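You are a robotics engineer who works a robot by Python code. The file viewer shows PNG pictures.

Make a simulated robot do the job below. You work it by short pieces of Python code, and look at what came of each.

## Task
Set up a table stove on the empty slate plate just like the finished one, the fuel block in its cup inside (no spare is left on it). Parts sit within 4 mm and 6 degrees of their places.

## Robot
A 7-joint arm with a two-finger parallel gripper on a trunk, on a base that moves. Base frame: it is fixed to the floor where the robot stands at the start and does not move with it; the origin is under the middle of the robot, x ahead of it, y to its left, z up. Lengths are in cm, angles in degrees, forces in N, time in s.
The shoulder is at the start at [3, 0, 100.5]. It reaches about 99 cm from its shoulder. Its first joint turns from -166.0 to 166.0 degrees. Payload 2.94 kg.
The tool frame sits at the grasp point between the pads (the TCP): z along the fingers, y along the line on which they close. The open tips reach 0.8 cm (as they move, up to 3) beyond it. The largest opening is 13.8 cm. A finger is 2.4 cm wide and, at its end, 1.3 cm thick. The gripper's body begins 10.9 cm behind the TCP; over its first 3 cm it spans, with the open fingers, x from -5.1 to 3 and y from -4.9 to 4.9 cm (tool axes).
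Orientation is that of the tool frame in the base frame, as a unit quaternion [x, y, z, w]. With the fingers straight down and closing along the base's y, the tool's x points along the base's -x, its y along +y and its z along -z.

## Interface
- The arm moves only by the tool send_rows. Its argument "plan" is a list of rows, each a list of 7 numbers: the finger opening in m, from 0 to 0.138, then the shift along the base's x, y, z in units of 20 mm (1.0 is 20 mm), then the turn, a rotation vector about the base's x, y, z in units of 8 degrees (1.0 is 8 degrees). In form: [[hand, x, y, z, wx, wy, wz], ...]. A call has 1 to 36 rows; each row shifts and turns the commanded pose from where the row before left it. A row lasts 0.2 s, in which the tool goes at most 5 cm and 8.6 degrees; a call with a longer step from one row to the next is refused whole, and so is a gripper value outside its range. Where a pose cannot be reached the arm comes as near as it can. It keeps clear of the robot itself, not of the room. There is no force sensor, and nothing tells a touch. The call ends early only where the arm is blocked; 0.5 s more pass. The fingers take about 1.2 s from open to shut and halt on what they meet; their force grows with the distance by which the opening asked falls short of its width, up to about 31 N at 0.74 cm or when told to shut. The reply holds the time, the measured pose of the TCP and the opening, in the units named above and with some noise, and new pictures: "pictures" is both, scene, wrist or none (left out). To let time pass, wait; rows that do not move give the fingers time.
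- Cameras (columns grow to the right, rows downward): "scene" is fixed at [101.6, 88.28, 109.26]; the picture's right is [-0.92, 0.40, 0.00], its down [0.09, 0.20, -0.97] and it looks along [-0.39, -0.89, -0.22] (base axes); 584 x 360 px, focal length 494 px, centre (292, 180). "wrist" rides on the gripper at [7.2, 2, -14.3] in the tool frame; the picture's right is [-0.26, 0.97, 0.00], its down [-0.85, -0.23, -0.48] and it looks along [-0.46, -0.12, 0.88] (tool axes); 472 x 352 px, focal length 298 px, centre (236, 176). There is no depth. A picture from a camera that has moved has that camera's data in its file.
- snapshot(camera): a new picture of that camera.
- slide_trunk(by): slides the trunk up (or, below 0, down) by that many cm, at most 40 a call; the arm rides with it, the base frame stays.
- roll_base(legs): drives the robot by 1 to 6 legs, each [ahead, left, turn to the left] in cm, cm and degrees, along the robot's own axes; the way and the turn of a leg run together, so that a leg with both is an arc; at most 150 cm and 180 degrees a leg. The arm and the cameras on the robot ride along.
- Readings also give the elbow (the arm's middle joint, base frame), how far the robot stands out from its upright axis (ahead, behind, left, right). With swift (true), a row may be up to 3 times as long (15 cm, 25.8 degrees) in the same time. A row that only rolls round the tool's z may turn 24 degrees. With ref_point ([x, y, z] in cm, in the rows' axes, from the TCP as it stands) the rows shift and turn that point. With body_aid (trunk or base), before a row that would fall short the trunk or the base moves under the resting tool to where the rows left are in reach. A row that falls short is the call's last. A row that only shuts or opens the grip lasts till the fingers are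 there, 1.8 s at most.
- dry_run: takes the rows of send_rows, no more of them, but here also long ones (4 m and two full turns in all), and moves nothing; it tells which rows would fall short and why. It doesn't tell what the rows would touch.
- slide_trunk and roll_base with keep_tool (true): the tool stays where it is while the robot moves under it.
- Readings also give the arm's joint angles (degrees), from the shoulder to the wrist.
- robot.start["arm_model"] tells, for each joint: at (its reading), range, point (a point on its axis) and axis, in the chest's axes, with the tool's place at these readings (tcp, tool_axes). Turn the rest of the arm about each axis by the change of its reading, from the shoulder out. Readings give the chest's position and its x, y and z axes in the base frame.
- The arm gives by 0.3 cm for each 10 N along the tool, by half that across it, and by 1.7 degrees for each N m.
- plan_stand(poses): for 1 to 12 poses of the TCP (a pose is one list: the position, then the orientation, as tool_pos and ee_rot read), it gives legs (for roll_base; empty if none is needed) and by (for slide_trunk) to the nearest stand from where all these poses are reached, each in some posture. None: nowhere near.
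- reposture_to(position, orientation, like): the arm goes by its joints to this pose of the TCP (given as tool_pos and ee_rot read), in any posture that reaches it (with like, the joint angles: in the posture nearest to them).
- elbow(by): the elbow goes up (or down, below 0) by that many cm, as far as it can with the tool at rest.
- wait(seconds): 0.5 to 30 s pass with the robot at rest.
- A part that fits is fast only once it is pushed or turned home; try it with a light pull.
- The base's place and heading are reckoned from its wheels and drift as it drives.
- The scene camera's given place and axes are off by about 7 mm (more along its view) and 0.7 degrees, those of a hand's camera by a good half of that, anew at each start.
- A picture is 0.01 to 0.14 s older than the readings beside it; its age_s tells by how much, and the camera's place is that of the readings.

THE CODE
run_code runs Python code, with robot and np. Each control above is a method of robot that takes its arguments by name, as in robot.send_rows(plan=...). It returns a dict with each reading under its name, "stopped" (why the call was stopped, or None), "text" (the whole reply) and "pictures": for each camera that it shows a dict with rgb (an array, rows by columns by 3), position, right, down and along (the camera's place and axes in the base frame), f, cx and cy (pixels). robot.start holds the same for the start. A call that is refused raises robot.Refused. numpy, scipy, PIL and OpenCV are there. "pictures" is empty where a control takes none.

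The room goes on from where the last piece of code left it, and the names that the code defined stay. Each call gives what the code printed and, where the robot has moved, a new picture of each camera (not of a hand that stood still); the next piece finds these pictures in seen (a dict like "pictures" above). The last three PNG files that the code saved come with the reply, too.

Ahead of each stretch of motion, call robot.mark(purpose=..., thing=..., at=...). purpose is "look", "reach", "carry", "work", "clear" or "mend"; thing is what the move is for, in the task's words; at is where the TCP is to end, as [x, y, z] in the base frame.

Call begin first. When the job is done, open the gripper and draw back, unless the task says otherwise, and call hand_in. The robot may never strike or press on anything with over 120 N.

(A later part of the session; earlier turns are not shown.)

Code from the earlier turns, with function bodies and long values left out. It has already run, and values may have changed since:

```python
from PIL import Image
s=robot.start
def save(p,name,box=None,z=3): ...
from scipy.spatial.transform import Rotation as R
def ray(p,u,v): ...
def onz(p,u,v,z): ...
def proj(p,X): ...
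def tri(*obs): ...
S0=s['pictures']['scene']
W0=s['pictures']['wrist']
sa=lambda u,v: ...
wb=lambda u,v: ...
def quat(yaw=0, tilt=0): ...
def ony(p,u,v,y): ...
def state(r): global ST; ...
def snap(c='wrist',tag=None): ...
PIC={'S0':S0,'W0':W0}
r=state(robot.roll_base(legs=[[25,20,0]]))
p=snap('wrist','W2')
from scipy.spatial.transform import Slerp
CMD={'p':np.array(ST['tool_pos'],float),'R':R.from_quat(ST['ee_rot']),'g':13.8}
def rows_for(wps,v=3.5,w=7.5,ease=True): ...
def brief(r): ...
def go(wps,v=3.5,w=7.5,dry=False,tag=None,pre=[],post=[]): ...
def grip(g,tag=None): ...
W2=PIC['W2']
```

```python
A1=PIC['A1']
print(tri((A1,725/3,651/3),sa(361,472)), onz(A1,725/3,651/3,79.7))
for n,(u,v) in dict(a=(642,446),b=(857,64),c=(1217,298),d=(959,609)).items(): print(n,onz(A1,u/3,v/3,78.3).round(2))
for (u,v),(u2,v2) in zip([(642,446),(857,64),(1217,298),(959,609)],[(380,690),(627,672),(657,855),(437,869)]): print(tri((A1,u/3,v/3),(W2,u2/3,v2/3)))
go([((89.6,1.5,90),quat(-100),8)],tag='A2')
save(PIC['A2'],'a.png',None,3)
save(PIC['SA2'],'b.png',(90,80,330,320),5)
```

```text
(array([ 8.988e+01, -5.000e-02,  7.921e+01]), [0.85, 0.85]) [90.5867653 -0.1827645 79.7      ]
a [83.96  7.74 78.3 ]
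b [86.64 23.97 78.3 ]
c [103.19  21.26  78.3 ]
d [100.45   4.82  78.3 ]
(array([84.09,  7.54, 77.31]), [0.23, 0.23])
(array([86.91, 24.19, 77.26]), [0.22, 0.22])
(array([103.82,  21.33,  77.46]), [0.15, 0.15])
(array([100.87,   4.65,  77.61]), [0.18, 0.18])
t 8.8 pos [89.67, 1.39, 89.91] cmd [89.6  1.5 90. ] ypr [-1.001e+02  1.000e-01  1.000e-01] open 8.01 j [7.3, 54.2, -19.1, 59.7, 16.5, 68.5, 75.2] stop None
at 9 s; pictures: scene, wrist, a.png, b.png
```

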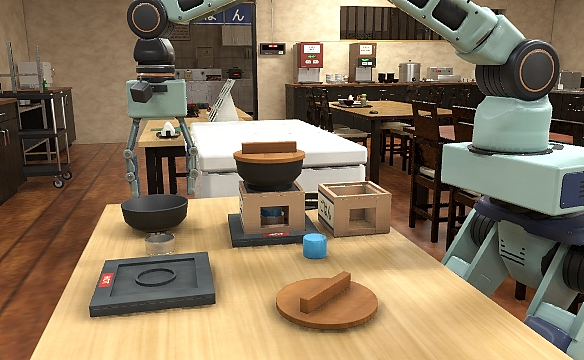

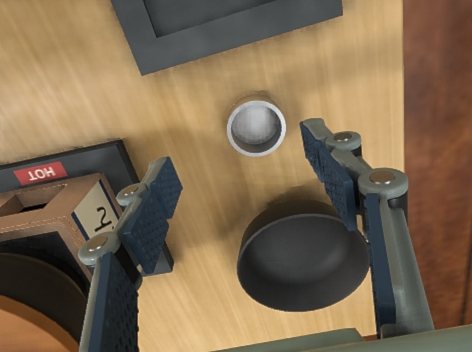

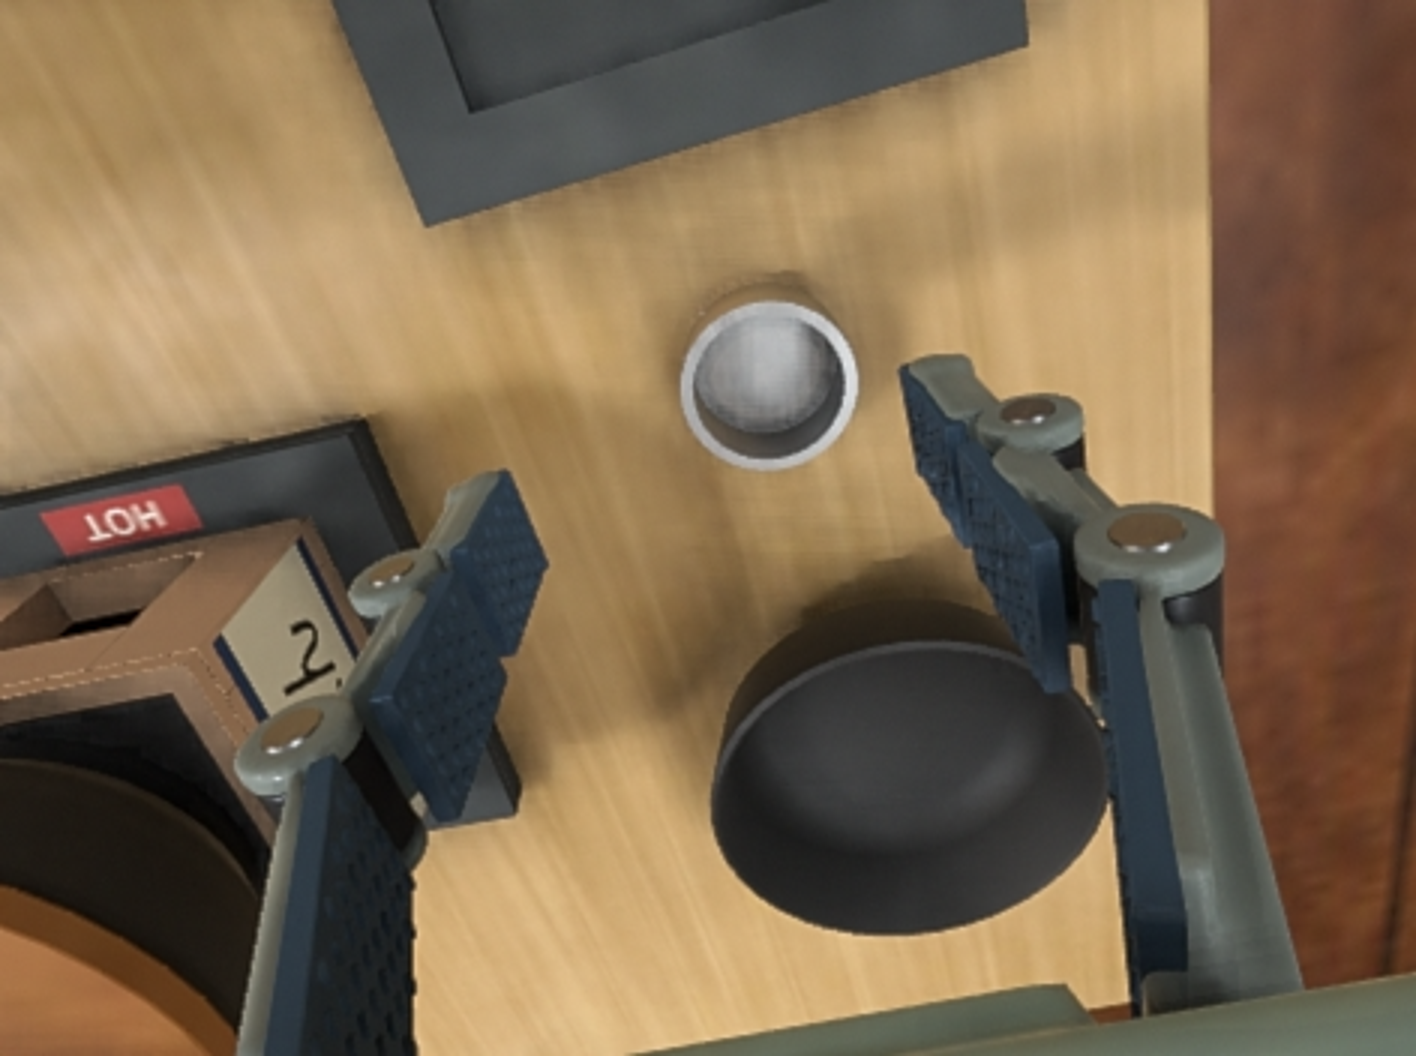

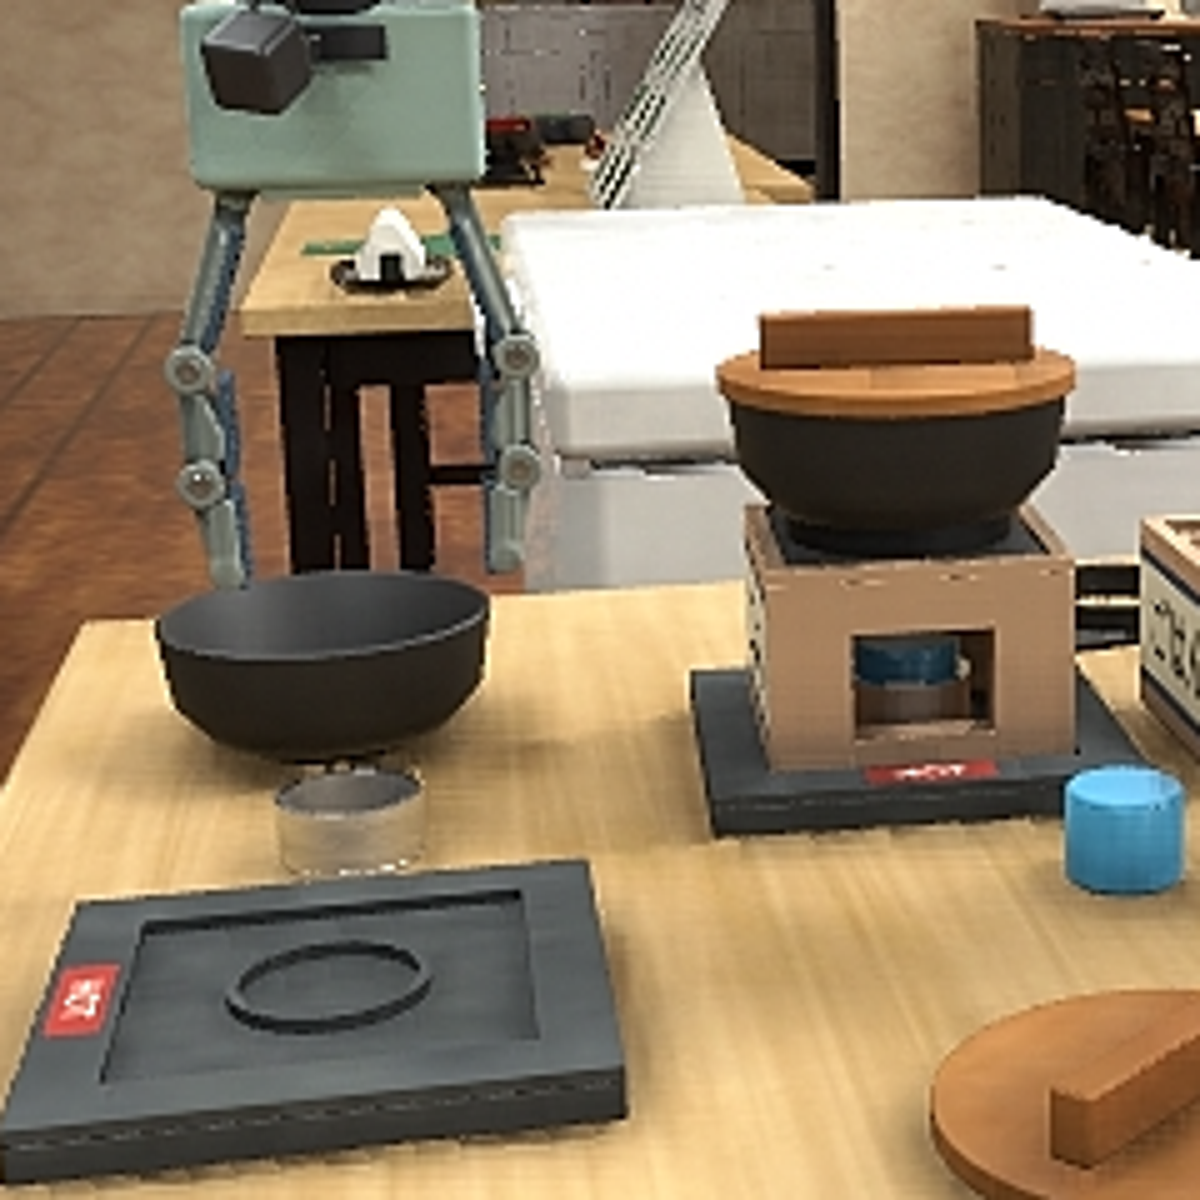

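```python
from scipy.optimize import least_squares
from scipy import ndimage as ndi
import cv2
from PIL import ImageDraw
A2=PIC['A2']
def camR(p): 
    M=np.stack([p['right'],p['down'],p['along']],1);u,_,vt=np.linalg.svd(M);return u@vt
def corr(p,d):
    M=camR(p);q=dict(p);q['position']=np.array(p['position'])+M@d[:3]
    M2=M@R.from_rotvec(np.radians(d[3:6])).as_matrix()
    q['right'],q['down'],q['along']=M2[:,0],M2[:,1],M2[:,2];return q
# nominal wrist cam in tool frame
cs=[]
for k in ('W0','W2','A1','A2'):
    p=PIC[k];Rt=R.from_quat(p['ee_rot']).as_matrix()
    cs.append((Rt.T@(p['position']-np.array(p['tool_pos'])),Rt.T@camR(p)));print(k,cs[-1][0].round(2),cs[-1][1].T.round(3).tolist())
CT={'position':np.mean([c[0] for c in cs],0),'f':298.1,'cx':236.,'cy':176.}
M=np.mean([c[1] for c in cs],0);CT['right'],CT['down'],CT['along']=M.T
im=Image.new('RGB',(1600,800))
for i,(k,b) in enumerate([('A1',(350,105,400,155+0)),('A1',(95,175,145,225)),('A2',(285,110,335,160)),('A2',(140,148,190,198))]):
    c=Image.fromarray(PIC[k]['rgb']).crop((b[0],b[1],b[0]+50,b[1]+60)).resize((400,480),Image.BICUBIC);im.paste(c.point(lambda x:255*(x/255)**0.7),(400*i,0))
im.crop((0,0,1600,480)).save('a.png')
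```

```text
W0 [  7.24   2.06 -14.21] [[-0.262, 0.965, -0.001], [-0.847, -0.23, -0.479], [-0.462, -0.125, 0.878]]
W2 [  7.23   1.82 -14.09] [[-0.262, 0.965, -0.0], [-0.848, -0.23, -0.477], [-0.46, -0.125, 0.879]]
A1 [  7.08   1.81 -14.25] [[-0.263, 0.965, 0.001], [-0.848, -0.231, -0.477], [-0.46, -0.126, 0.879]]
A2 [  7.38   1.79 -14.25] [[-0.261, 0.965, -0.001], [-0.848, -0.23, -0.477], [-0.461, -0.123, 0.879]]
at 9 s; pictures: a.png
```

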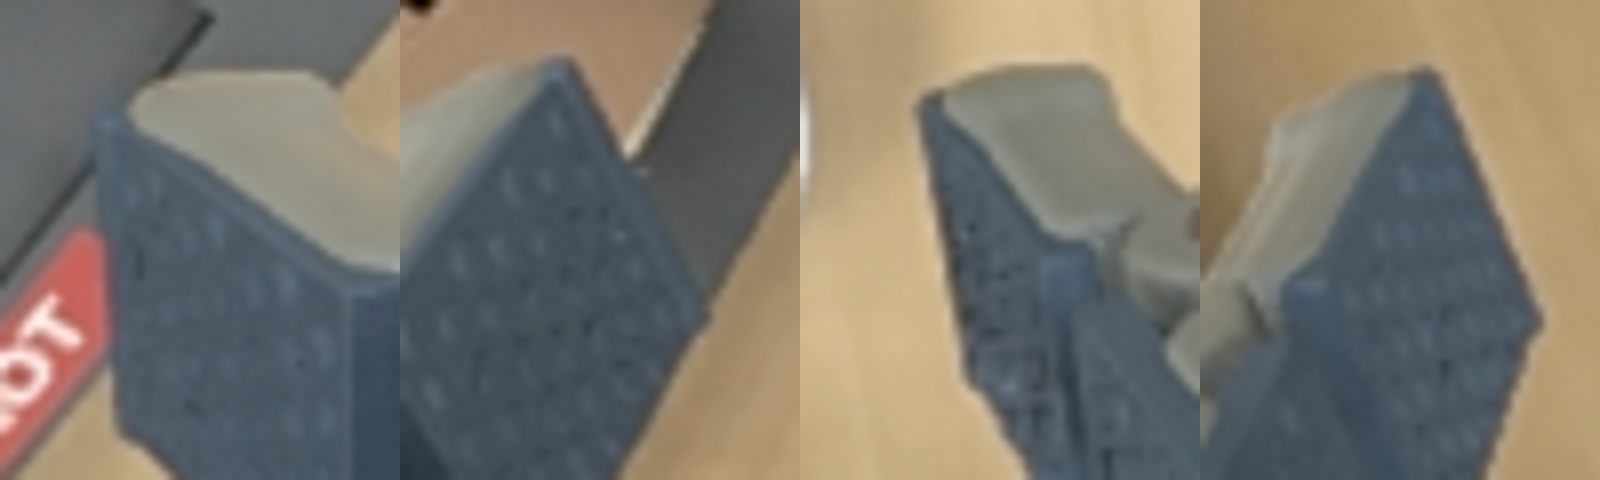

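```python
def snapN(c='wrist',tag=None,n=6):
    ps=[robot.snapshot(camera=c)['pictures'][c] for i in range(n)]
    p=dict(ps[-1]);p['rgb']=np.mean([q['rgb'] for q in ps],0).round().astype(np.uint8)
    for k in ('position','right','down','along'): p[k]=np.mean([q[k] for q in ps],0)
    p['sd']=np.std([q['position'] for q in ps],0);p['n']=n
    if tag:PIC[tag]=p
    return p
p=snapN('wrist','A2',10);print(p['position'],p['sd'],A2['position']);A2=p
snapN('scene','SA2',6)
def sq(cx,cy,yaw,h,z):
    c,s_=np.cos(np.radians(yaw)),np.sin(np.radians(yaw))
    return np.array([[cx+h*(a*c-b*s_),cy+h*(a*s_+b*c),z] for a,b in((-1,-1),(-1,1),(1,1),(1,-1))])
FT=[(13.81,[(361.9,119.0),(364.6,159.0),(116.0,182.1),(133.8,214.4)]),(8.01,[(299.8,122.9),(306,157.9),(169.1,156.5),(183.1,188.3)])]
PT={'W2':dict(o={0:(380,690),1:(627,672),2:(657,855),3:(437,869)},i={0:(421,720),2:(620,834),3:(459,845)}),
    'A1':dict(o={0:(642,446),1:(857,64),2:(1217,298),3:(959,609)},i={0:(718,431),1:(879,162),2:(1131,319),3:(948,551)},cup=(725,651)),
    'A2':dict(o={0:(427,227),3:(1028,45)},i={0:(470,113)},cup=(769.5,385))}
SP=dict(o={0:(80+1020/8,185+535/8),1:(80+1075/8,185+865/8),2:(80+75/8,185+972/8),3:(80+203/8,185+605/8)},i={0:(80+915/8,185+583/8),3:(80+313/8,185+633/8)})
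def res(x):
    dw,ds=x[:6],x[6:12];cx,cy,yaw,a,b,z=x[12:18];cup=x[18:21];hw,z1,z2,og=x[21:25];out=[]
    O=sq(cx,cy,yaw,a,z);I=sq(cx,cy,yaw,b,z)
    for j,(k,d) in enumerate(PT.items()):
        q=corr(PIC[k],dw);q['position']=q['position']+x[25+3*j:28+3*j]
        for i,uv in d['o'].items(): out+=list(proj(q,O[i])[0]-np.array(uv)/3)
        for i,uv in d['i'].items(): out+=list(proj(q,I[i])[0]-np.array(uv)/3)
        if 'cup' in d: out+=list(proj(q,cup)[0]-np.array(d['cup'])/3)
    q=corr(S0,ds)
    for i,uv in SP['o'].items(): out+=list(proj(q,O[i])[0]-uv)
    for i,uv in SP['i'].items(): out+=list(proj(q,I[i])[0]-uv)
    out+=list(proj(q,cup)[0]-np.array([135+450/18,215+420/18]))
    q=corr(CT,dw)
    for (g,uvs),zz in zip(FT,(z1,z2)):
        X=[[hw,g/2+og,zz],[-hw,g/2+og,zz],[hw,-g/2-og,zz],[-hw,-g/2-og,zz]]
        out+=list((proj(q,X)-uvs).ravel())
    out=list(np.array(out)/0.5)
    out+=list(dw/np.array([.3,.3,.3,.3,.3,.3]))+list(ds/np.array([.7,.7,1.2,.6,.6,.6]))+list(x[25:34]/np.repeat([.08,.08,.04],3))+[og/0.1]
    return np.array(out)
x0=np.r_[np.zeros(12),93.7,14.4,-10,8.5,6,77.6,90.5,0,79.3,1.1,0.8,2.5,0,np.zeros(9)]
f=least_squares(res,x0);x=f.x;np.set_printoptions(suppress=True,linewidth=150)
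sd=np.sqrt(np.diag(np.linalg.inv(f.jac.T@f.jac)))
print(x.round(2));print(sd.round(2));print(res(x).round(1))
```

```text
[ 92.75   8.32 104.17] [0.00000000e+00 1.77635684e-15 1.42108547e-14] [ 92.75   8.32 104.17]
[ 0.   -0.2  -0.13  0.01 -0.11  0.25  0.05  0.1  -0.5   0.06 -0.82  0.09 93.45 14.66 -9.9   8.41  6.05 77.95 90.61 -0.4  78.73  1.17  0.6   2.35
  0.    0.11  0.01  0.07 -0.11  0.12 -0.08 -0.   -0.03  0.  ]
[0.04 0.15 0.25 0.12 0.12 0.09 0.33 0.39 0.41 0.22 0.21 0.23 0.06 0.07 0.12 0.03 0.03 0.31 0.06 0.09 0.33 0.01 0.29 0.31 0.04 0.07 0.07 0.08 0.05
 0.05 0.06 0.04 0.04 0.04]
[-1.6  2.6 -0.3  1.9  0.3 -0.8  0.2 -0.3 -0.1 -1.   1.2 -0.4  1.2 -0.3 -0.7  1.8  2.4 -0.8 -0.2 -0.1 -0.7 -0.2 -1.4 -1.3 -0.6 -0.5 -0.7  1.1 -0.4
 -0.7  1.4 -0.9 -0.2 -0.1 -0.1 -0.4  1.1  0.4 -0.5  1.1 -0.3 -0.3  0.8  0.4 -0.2 -0.3  0.7 -0.4 -0.5 -0.1 -0.2  0.6 -0.4  0.   0.1  0.4  0.8  0.2
  0.  -0.8 -0.7 -0.8 -0.6 -0.2 -0.1  0.8  0.8  0.  -0.5 -0.1  0.  -0.7 -0.4  0.  -0.4  0.8  0.1  0.1 -0.4  0.1 -1.4  0.1  1.3  0.2  0.8 -1.3  1.5
 -1.  -0.  -0.9  0.1  0. ]
at 9 s; pictures: none, as the robot has not moved
```

```python
def projk(p,X):
    X=np.atleast_2d(X)-np.array(p['position']); zz=X@p['along'];a=(X@p['right'])/zz;b=(X@p['down'])/zz
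    s_=1+p.get('k1',0)*(a*a+b*b)
    return np.stack([p['cx']+p['f']*a*s_,p['cy']+p['f']*b*s_],1)
def samp(img,uv):
    return np.stack([ndi.map_coordinates(img[...,c],[uv[...,1]-.5,uv[...,0]-.5],order=1,mode='nearest') for c in range(3)],-1)
def prep(p):
    if 'fl' not in p: p['fl']=ndi.gaussian_filter(p['rgb'].astype(float),(0.6,0.6,0))
    return p['fl']
def find_edges(p,uv,tn,rad=2.5,thr=4,pol=0):
    img=prep(p);n=np.stack([-tn[:,1],tn[:,0]],1);n/=np.linalg.norm(n,axis=1,keepdims=True)
    t=np.stack([n[:,1],-n[:,0]],1)
    ss=np.arange(-rad-.5,rad+.51,.125)
    pr=sum(samp(img,uv[:,None]+ss[None,:,None]*n[:,None]+o*t[:,None]) for o in(-1,0,1))/3
    d=pr[:,8:]-pr[:,:-8];s2=ss[4:-4]
    g=np.linalg.norm(d,axis=2) if pol==0 else pol*d.sum(2)/1.7
    i=g.argmax(1);gm=g.max(1);off=np.zeros(len(uv))
    for j in range(len(uv)):
        lo=hi=i[j]
        while lo>0 and g[j,lo-1]>0.7*gm[j]:lo-=1
        while hi<len(s2)-1 and g[j,hi+1]>0.7*gm[j]:hi+=1
        w=g[j,lo:hi+1]-0.7*gm[j]+1e-9;off[j]=(w*s2[lo:hi+1]).sum()/w.sum()
    H,W=img.shape[:2]
    ok=(gm>thr)&(i>0)&(i<len(s2)-1)&(uv[:,0]>3)&(uv[:,0]<W-3)&(uv[:,1]>3)&(uv[:,1]<H-3)
    return uv+off[:,None]*n,n,ok
def line(A,B,n=14,a=0.06,b=0.94): t=np.linspace(a,b,n)[:,None];return np.array(A)*(1-t)+np.array(B)*t
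def circ(cx,cy,z,r,a0=0,a1=360,n=36):
    a=np.radians(np.linspace(a0,a1,n,endpoint=(a1-a0)<360));return np.stack([cx+r*np.cos(a),cy+r*np.sin(a),np.full(n,z)],1)
def edgefit(model,x0,prior=None,rads=(3,2,1.5),sig=0.5,thr=4):
    """model(x)-> list of (corrected pic, Nx3 pts[,pol])"""
    x=np.array(x0,float)
    for rad in rads:
        obs=[]
        for m in model(x):
            uv=projk(m[0],m[1]);tn=np.gradient(uv,axis=0);obs.append(find_edges(m[0],uv,tn,rad,thr,m[2] if len(m)>2 else 0))
        def rs(x):
            o=[((projk(m[0],m[1])-e)*n).sum(1)[ok]/sig for m,(e,n,ok) in zip(model(x),obs)]
            o=np.concatenate(o);o=np.sign(o)*np.sqrt(np.log1p(o*o))
            return np.r_[o,prior(x)] if prior else o
        f=least_squares(rs,x,x_scale='jac');x=f.x
    per=[(int(ok.sum()),round(float(np.median(((projk(m[0],m[1])-e)*n).sum(1)[ok])),2) if ok.any() else None,round(float(np.std(((projk(m[0],m[1])-e)*n).sum(1)[ok])),2) if ok.any() else None) for m,(e,n,ok) in zip(model(x),obs)]
    sd=np.sqrt(np.diag(np.linalg.pinv(f.jac.T@f.jac)))
    return x,sd,per
def overlay(p,curves,name,box=None,z=3,gam=0.75):
    box=box or (0,0,p['rgb'].shape[1],p['rgb'].shape[0])
    im=Image.fromarray(p['rgb']).crop(box);im=im.resize((int(im.width*z),int(im.height*z)),Image.BICUBIC).point(lambda x:255*(x/255)**gam);d=ImageDraw.Draw(im)
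    for c in curves:
        for u,v in (projk(p,c)-box[:2])*z: d.ellipse((u-1.3,v-1.3,u+1.3,v+1.3),fill=(0,255,0))
    im.save(name)
for k in PIC: prep(PIC[k])
def cam(k,dw,k1=0,dp=0):
    q=corr(PIC[k],dw);q['k1']=k1;q['position']=q['position']+dp;return q
names='dw*6 ds*6 cx cy yaw a b z cupx cupy cupz hw z1 z2 og dp*9 k1w k1s zt ro ri'
def model(x):
    dw,ds=x[:6],x[6:12];cx,cy,yaw,a,b,z=x[12:18];cup=x[18:21];k1,k1s,zt,ro,ri=x[34:39]
    O=sq(cx,cy,yaw,a,z);I=sq(cx,cy,yaw,b,z);B=sq(cx,cy,yaw,a,zt);m=[]
    q=cam('W2',dw,k1,x[25:28]);m+=[(q,line(B[0],B[1])),(q,line(O[2],O[3],8,.03,.3)),(q,line(O[2],O[3],8,.7,.97)),(q,line(O[3],O[0],12,.05,.8)),(q,line(B[1],B[2]))]
    q=cam('A1',dw,k1,x[28:31]);m+=[(q,line(B[0],B[1])),(q,line(O[1],O[2])),(q,line(O[2],O[3],8,.7,.97)),(q,line(O[2],O[3],5,.02,.1)),(q,line(O[3],O[0])),(q,circ(*cup,ro)),]
    q=cam('A2',dw,k1,x[31:34]);m+=[(q,line(O[3],O[0],20)),(q,line(O[0],O[1],10,.02,.3)),(q,line(O[3],O[2],3,.01,.04)),(q,circ(*cup,ro)),(q,circ(*cup,ri,-170,-10,14))]
    q=cam('SA2',ds,k1s);m+=[(q,line(O[3],O[0])),(q,line(O[2],O[3],8,.05,.95)),(q,line(O[0],O[1])),(q,line(B[1],B[2])),(q,line(O[1],O[2])),(q,line(B[1],O[1],3,.3,.7)),(q,line(B[2],O[2],3,.3,.7))]
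    return m
def prior(x):
    dw,ds=x[:6],x[6:12];hw,z1,z2,og=x[21:25];out=[];cx,cy,yaw,a,b,z=x[12:18];I=sq(cx,cy,yaw,b,z)
    q=corr(CT,dw);q['k1']=x[34]
    for (g,uvs),zz in zip(FT,(z1,z2)):
        X=[[hw,g/2+og,zz],[-hw,g/2+og,zz],[hw,-g/2-og,zz],[-hw,-g/2-og,zz]]
        out+=list((projk(q,X)-uvs).ravel()/0.5)
    for j,(k,d) in enumerate(PT.items()):
        q=cam(k,dw,x[34],x[25+3*j:28+3*j])
        for i,uv in d['i'].items(): out+=list((projk(q,I[i])[0]-np.array(uv)/3)/0.7)
    out+=list(dw/.3)+list(ds/np.array([.7,.7,1.2,.6,.6,.6]))+list(x[25:34]/0.08)+[og/0.1,(z1-0.75)/0.1,x[34]/0.05,x[35]/0.05]
    return np.array(out)
x1,sd,per=edgefit(model,np.r_[x,0,0,76.1,2.5,2.15],prior)
print(names);print(x1.round(3));print(sd.round(2));print(per)
ms=model(x1)
for nm,k,b,z in(('a.png','A1',(190,10,420,250),5),('b.png','SA2',(80,185,230,325),7),('c.png','W2',(110,205,240,305),8)):
    cs=[m for m in ms if m[0]['rgb'] is PIC[k]['rgb']];overlay(cs[0][0],[m[1] for m in cs],nm,b,z)
```

```text
dw*6 ds*6 cx cy yaw a b z cupx cupy cupz hw z1 z2 og dp*9 k1w k1s zt ro ri
[-0.044 -0.283 -0.06  -0.047  0.013  0.313 -0.25   0.086 -0.571  0.035 -0.651  0.148 93.516 14.634 -9.957  8.456  6.042 77.971 90.574 -0.315 78.688
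  1.177  0.739  2.506  0.021  0.062  0.013  0.039 -0.094  0.061 -0.096  0.028 -0.075  0.057 -0.002  0.003 76.314  2.448  2.427]
[0.04 0.06 0.13 0.1  0.11 0.09 0.28 0.28 0.68 0.13 0.2  0.26 0.08 0.07 0.11 0.03 0.03 0.16 0.07 0.09 0.18 0.01 0.09 0.11 0.04 0.07 0.07 0.07 0.05
 0.05 0.06 0.07 0.06 0.06 0.01 0.03 0.16 0.01 0.02]
[(14, -0.06, 0.13), (8, -0.05, 0.1), (8, -0.04, 0.12), (12, 0.08, 0.05), (14, 0.06, 0.09), (12, 0.0, 0.06), (14, -0.0, 0.08), (8, 0.08, 0.04), (5, -0.05, 0.04), (14, 0.09, 0.11), (34, 0.06, 0.57), (20, -0.03, 0.1), (10, -0.04, 0.05), (3, 0.18, 0.1), (29, 0.06, 0.54), (13, -0.01, 0.58), (14, 0.03, 0.21), (8, -0.0, 0.12), (14, 0.06, 0.13), (11, -0.0, 0.25), (14, -0.0, 0.14), (3, 0.3, 0.08), (3, -0.15, 0.13)]
at 9 s; pictures: a.png, b.png, c.png
```

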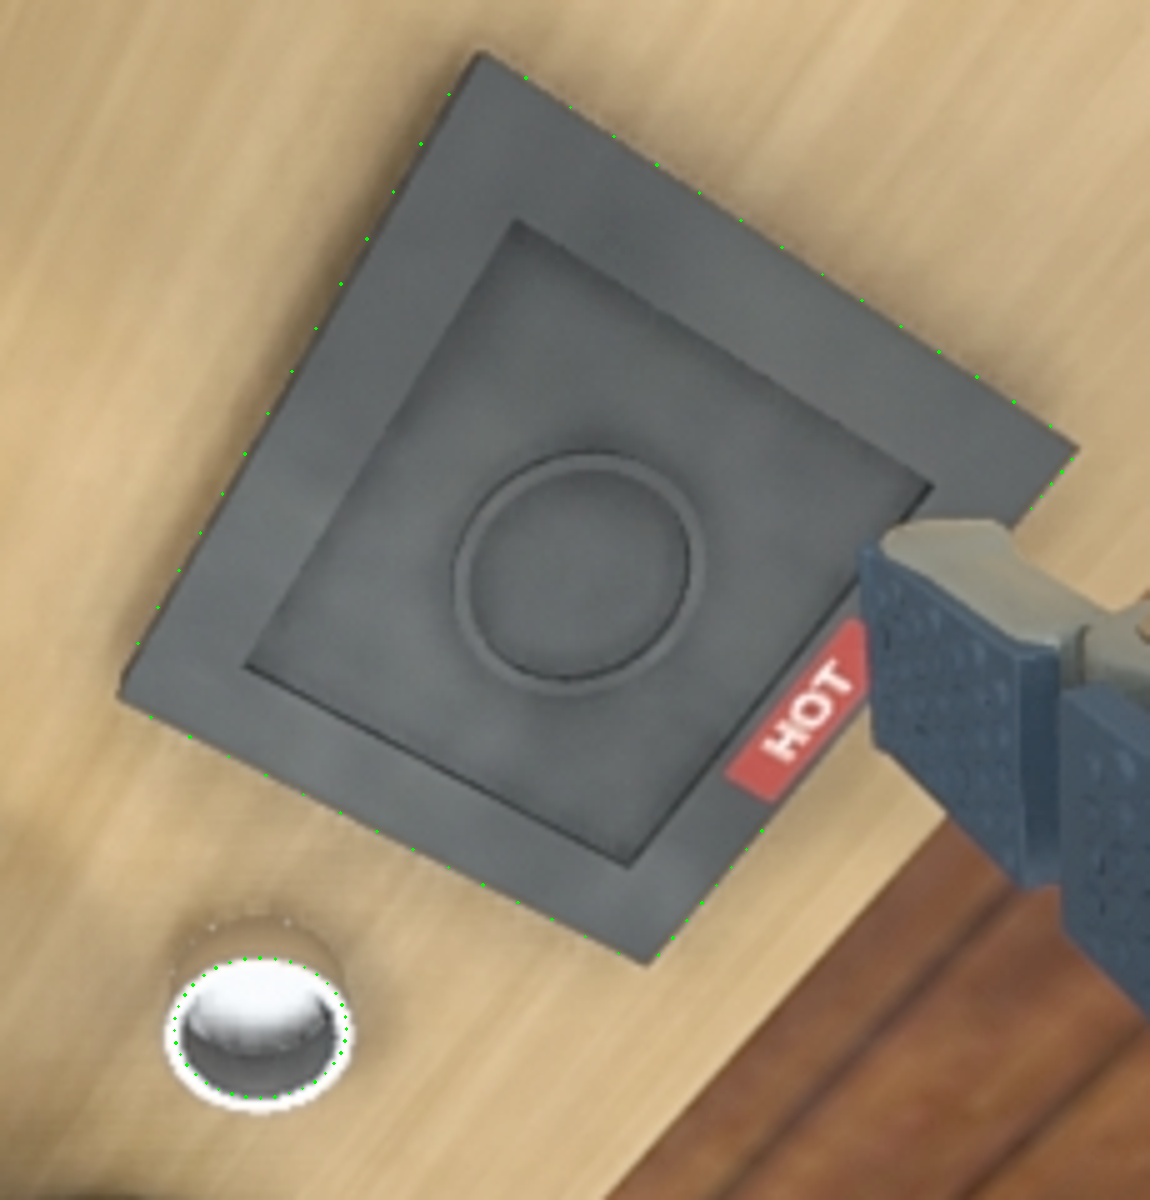

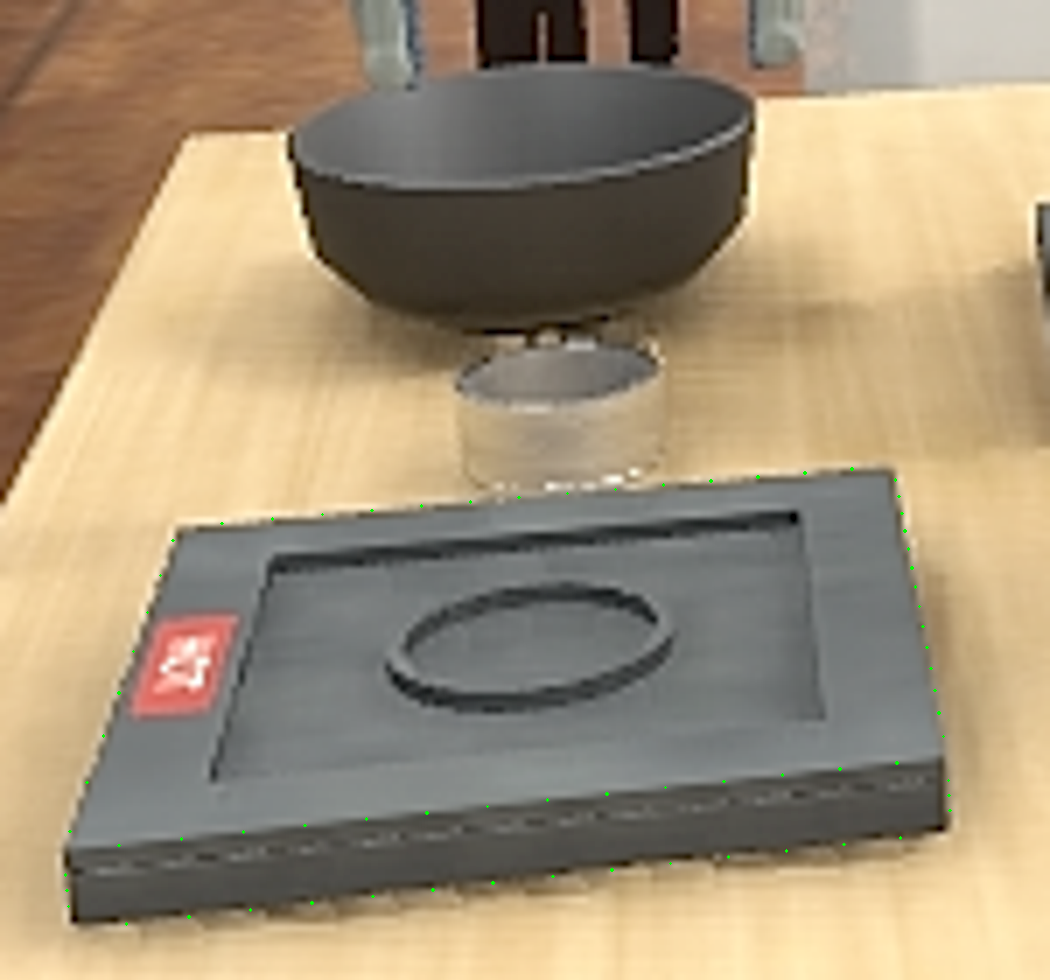

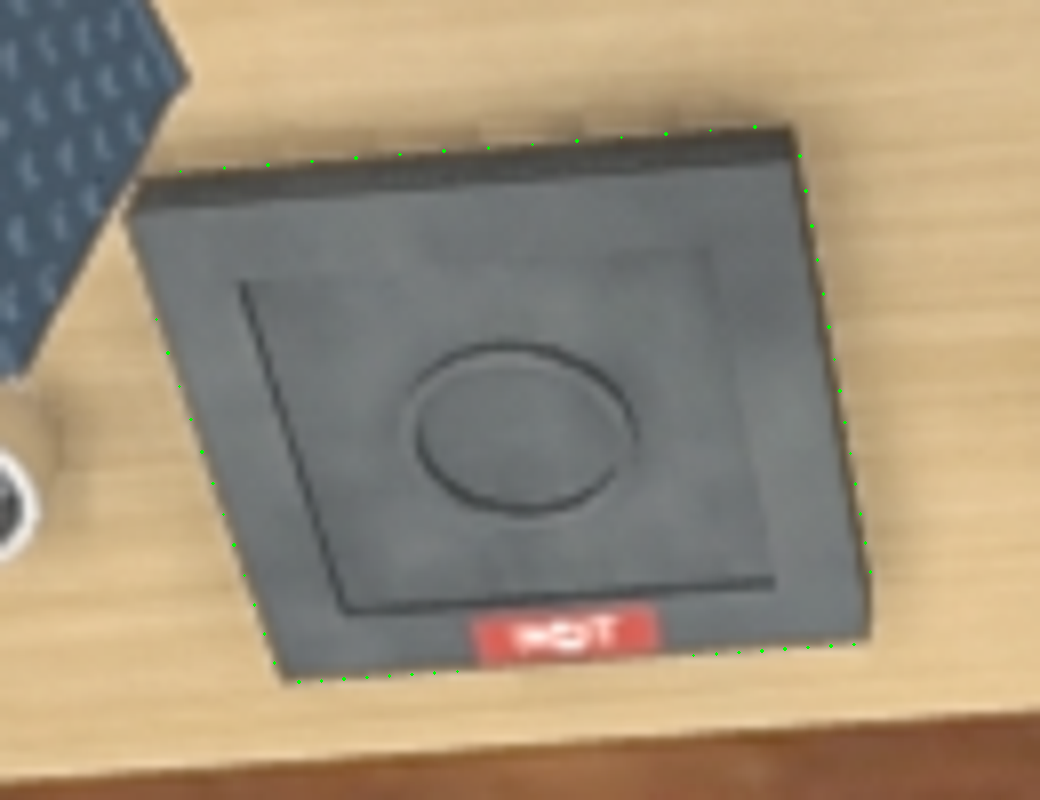

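```python
def model2(x):
    dw,ds=x[:6],x[6:12];cx,cy,yaw,a,b,z=x[12:18];cup=x[18:21];k1,k1s,zt,ro,ri=x[34:39]
    m=model(x); m=[mm for i,mm in enumerate(m) if i not in(10,14,15)]
    q1=cam('A1',dw,0,x[28:31]);q2=cam('A2',dw,0,x[31:34]);qs=cam('SA2',ds)
    m+=[(q1,circ(*cup,ro)),(q2,circ(*cup,ro,0,360,48)),(q2,circ(*cup,ri,-200,20,24)),(q1,circ(*cup,ri,-150,30,14))]
    px,py,pz,pr=x[39:43]
    m+=[(q1,circ(px,py,pz,pr,-150,15,24)),(q2,circ(px,py,pz,pr,-165,-20,24)),(qs,circ(px,py,pz,pr,-170,-20,20))]
    return m
x0=np.r_[x1,88.8,-13.6,81.5,6.6];x0[37]=2.72;x0[38]=2.33;x0[34:36]=0
q1=cam('A1',x1[:6]);q2=cam('A2',x1[:6]);qs=cam('SA2',x1[6:12])
# initial pot rim from picked points
pts=[(q1,[(473,885),(600,801),(735,900),(610,981),(520,957),(690,958)],3),(q2,[(712,810),(920,642),(900,935),(770,900),(1040,888),(790,682)],3),(qs,[(80*7+290,185*7+147),(80*7+755,185*7+105),(80*7+560,185*7+66),(80*7+480,185*7+189)],7)]
def rr(v): return [np.linalg.norm(onz(q,u/z,w/z,v[2])[:2]-v[:2])-v[3] for q,l,z in pts for u,w in l]
f=least_squares(rr,[88.8,-13.6,81.5,6.6]);print(f.x,np.round(f.fun,2));x0[39:43]=f.x
x2,sd,per=edgefit(model2,x0,lambda x:np.r_[prior(x),x[34]/1e-3,x[35]/1e-3],rads=(1.5,1.3,1.2))
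print(names);print(x2.round(3));print(sd.round(2));print(per)
DW=x2[:6].copy();DS=x2[6:12].copy();ZT=x2[36];PL=x2[12:18].copy()
ms=model2(x2)
ring=[circ(PL[0],PL[1],PL[5]-0.1,r_) for r_ in (2.9,3.25)]
for nm,k,b,z in(('a.png','A1',(150,70,380,335),5),('b.png','SA2',(80,185,230,325),7),('c.png','A2',(210,80,390,320),5)):
    cs=[m for m in ms if m[0]['rgb'] is PIC[k]['rgb']];overlay(cs[0][0],[m[1] for m in cs]+ring,nm,b,z)
```

```text
[ 89.2637267  -15.25868066  81.66055823   6.82993875] [-0.08 -0.23 -0.03  0.32  0.21 -0.05  0.04  0.08 -0.13 -0.15 -0.25  0.12 -0.14  0.03  0.1   0.17]
dw*6 ds*6 cx cy yaw a b z cupx cupy cupz hw z1 z2 og dp*9 k1w k1s zt ro ri
[ -0.083  -0.275  -0.098  -0.017   0.125   0.353  -0.169   0.184  -0.627   0.076  -0.699   0.191  93.545  14.667  -9.954   8.467   6.049  77.935
  90.654  -0.535  78.638   1.179   0.742   2.518   0.032   0.057  -0.012   0.079  -0.098   0.069  -0.155   0.038  -0.06    0.077  -0.      0.
  76.281   2.66    2.266  89.26  -15.324  81.707   6.8  ]
[0.03 0.05 0.12 0.09 0.09 0.09 0.23 0.19 0.26 0.1  0.15 0.16 0.07 0.07 0.11 0.03 0.03 0.16 0.07 0.09 0.17 0.01 0.09 0.11 0.04 0.07 0.07 0.07 0.05
 0.05 0.05 0.07 0.06 0.06 0.   0.   0.16 0.01 0.01 0.08 0.16 0.18 0.05]
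[(14, -0.07, 0.12), (8, -0.03, 0.1), (8, -0.11, 0.12), (12, 0.04, 0.05), (14, 0.04, 0.09), (14, -0.03, 0.06), (14, -0.05, 0.09), (8, 0.04, 0.04), (5, -0.08, 0.04), (14, -0.05, 0.12), (20, 0.02, 0.1), (10, 0.04, 0.05), (3, -0.07, 0.1), (14, 0.09, 0.21), (8, 0.03, 0.1), (14, 0.05, 0.14), (12, 0.02, 0.2), (14, 0.0, 0.14), (3, 0.27, 0.08), (3, -0.16, 0.13), (36, -0.16, 0.15), (48, 0.06, 0.07), (24, -0.05, 0.07), (14, 0.21, 0.14), (24, -0.03, 0.07), (24, 0.03, 0.09), (19, 0.1, 0.39)]
at 9 s; pictures: a.png, b.png, c.png
```

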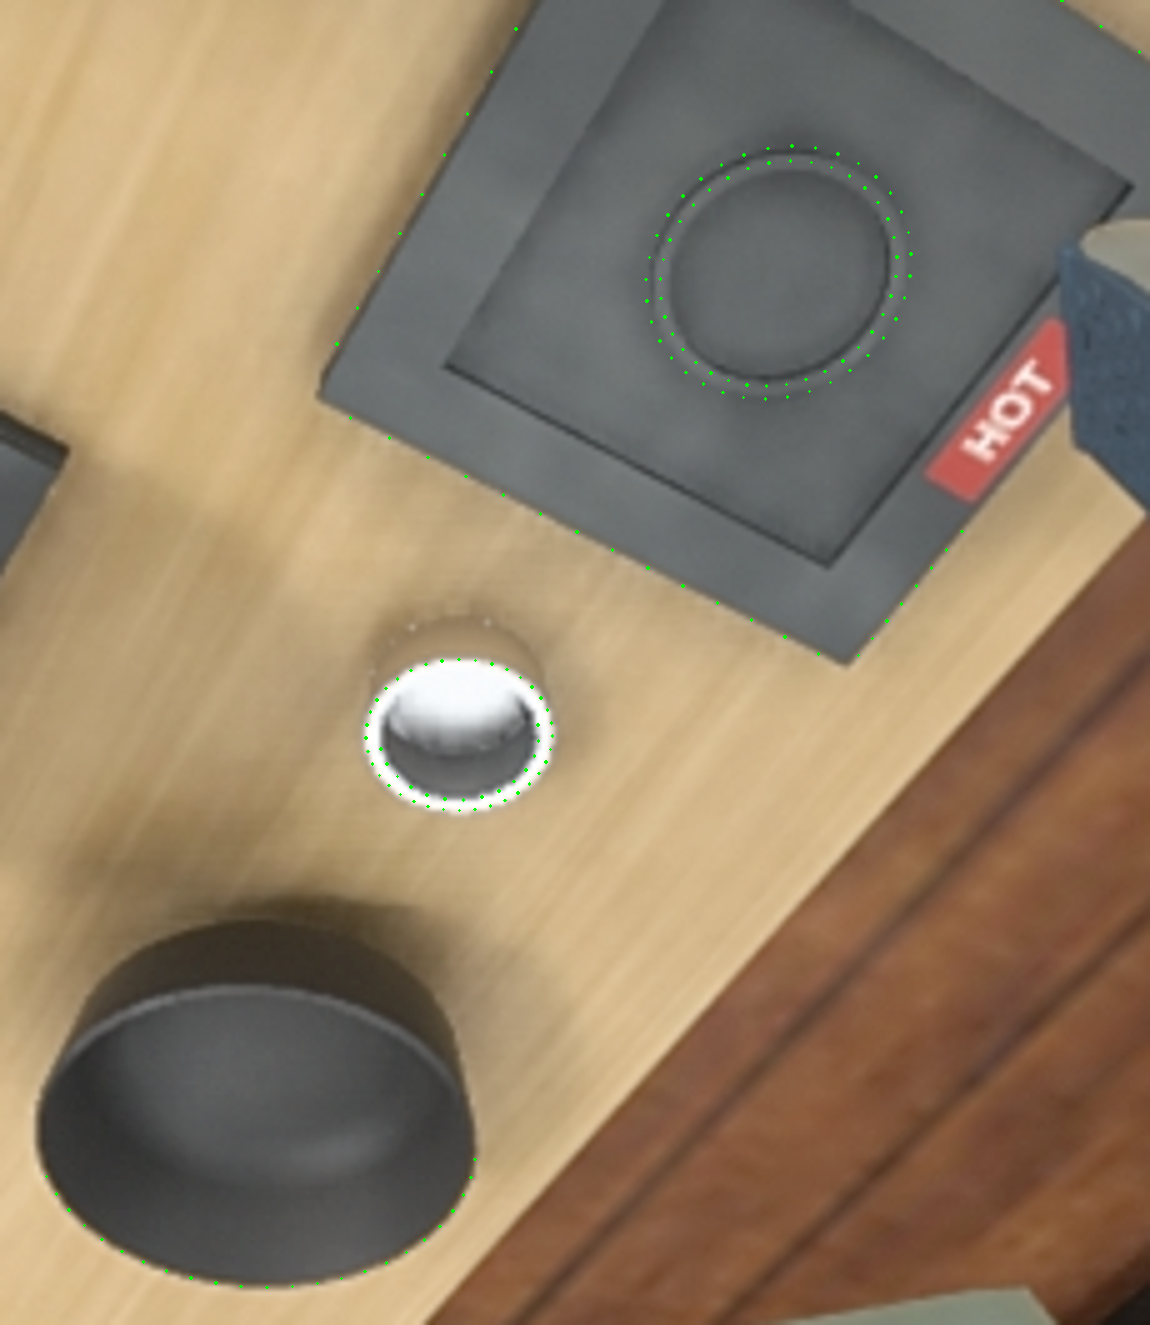

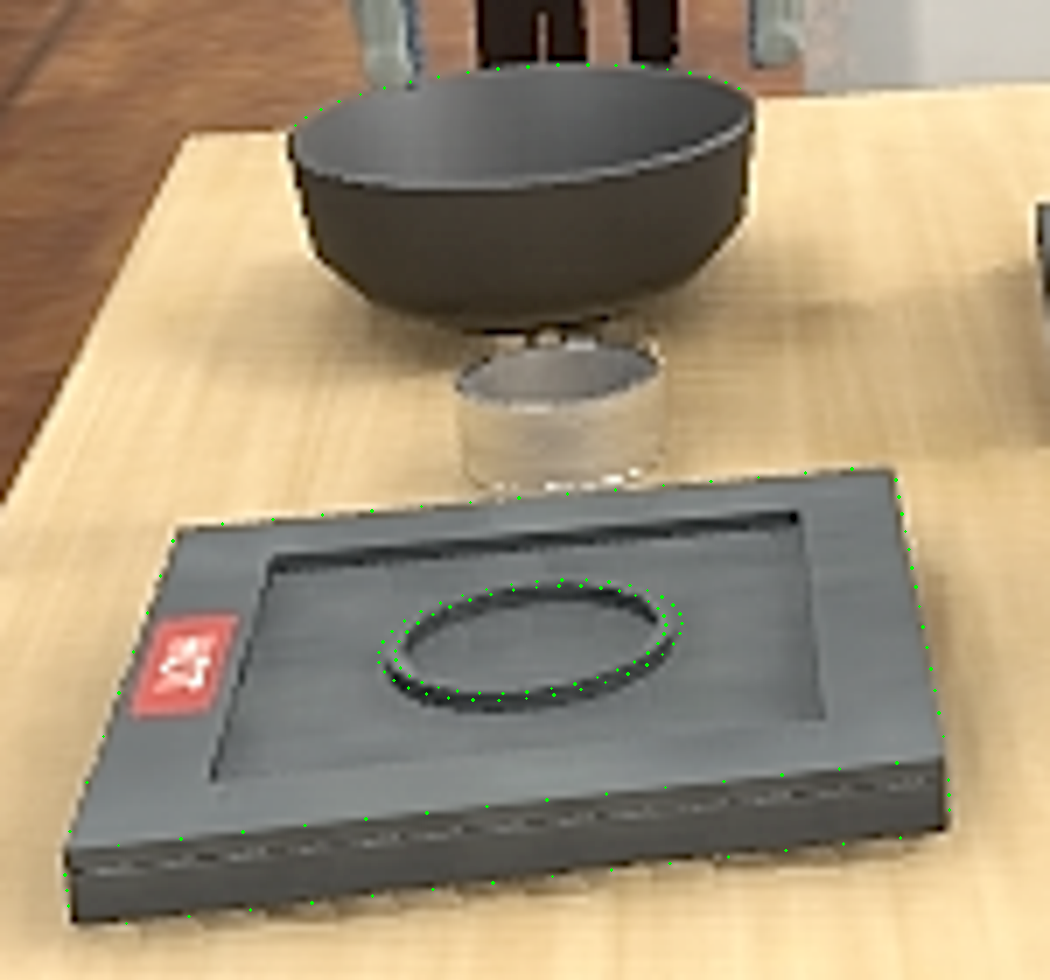

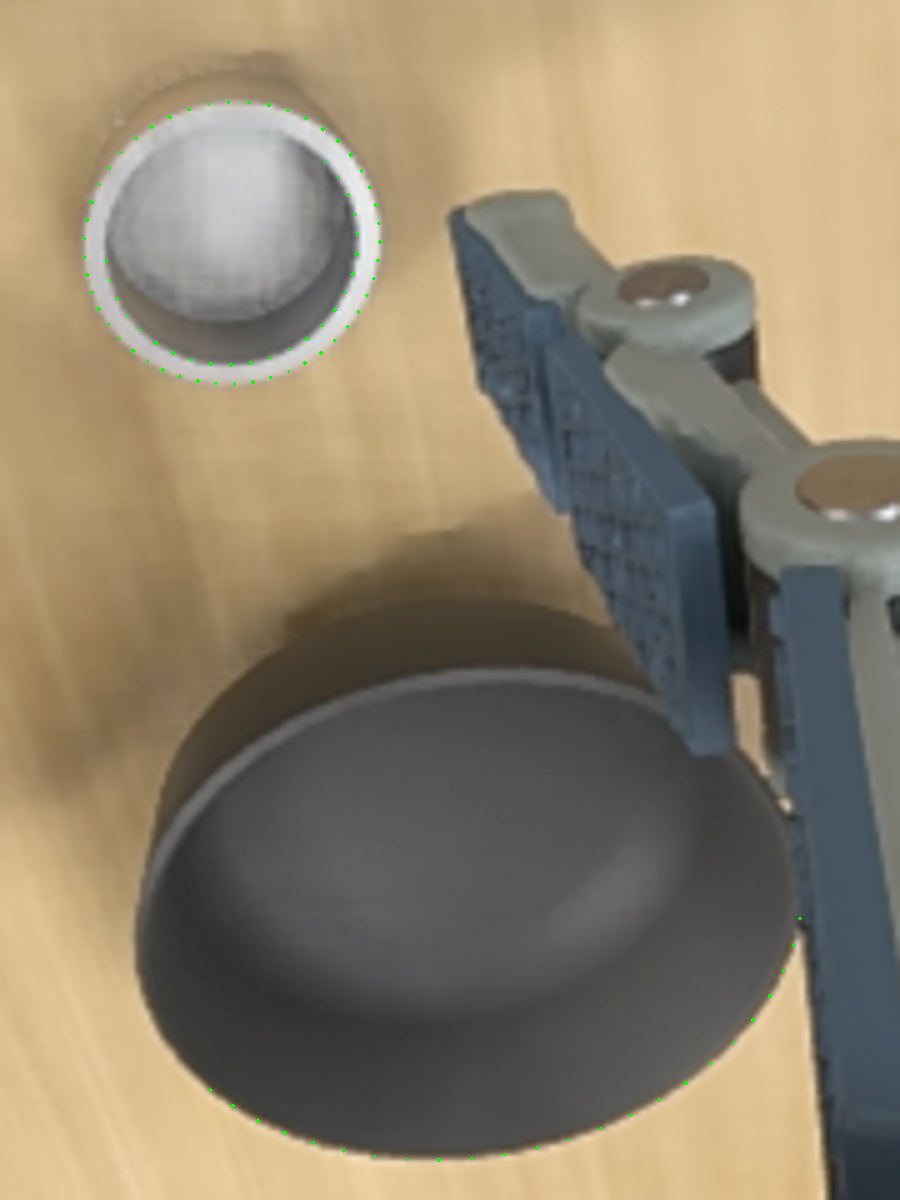

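```python
robot.mark(purpose='reach',thing='fuel cup',at=[90.65,-0.53,80.1])
go([((90.65,-0.53,84),None,7.2),((90.65,-0.53,80.1),None,7.2)],v=2.5,tag='A3')
grip(4.4,tag='A4')
save(PIC['A4'],'a.png',(120,60,360,280),5)
save(PIC['SA4'],'b.png',(110,170,230,290),9)
```

```text
t 10.4 pos [90.43, -0.51, 81.05] cmd [90.65 -0.53 80.1 ] ypr [-100.1    1.2    0.2] open 7.45 j [10.2, 65.3, -17.8, 53.1, 17.6, 65.1, 74.3] stop None
t 11.1 pos [90.38, -0.47, 81.24] cmd [90.65 -0.53 80.1 ] ypr [-100.1    1.    -0.2] open 4.6 j [10.0, 64.9, -17.9, 53.9, 17.5, 64.5, 74.4] stop None
at 11 s; pictures: scene, wrist, a.png, b.png
```

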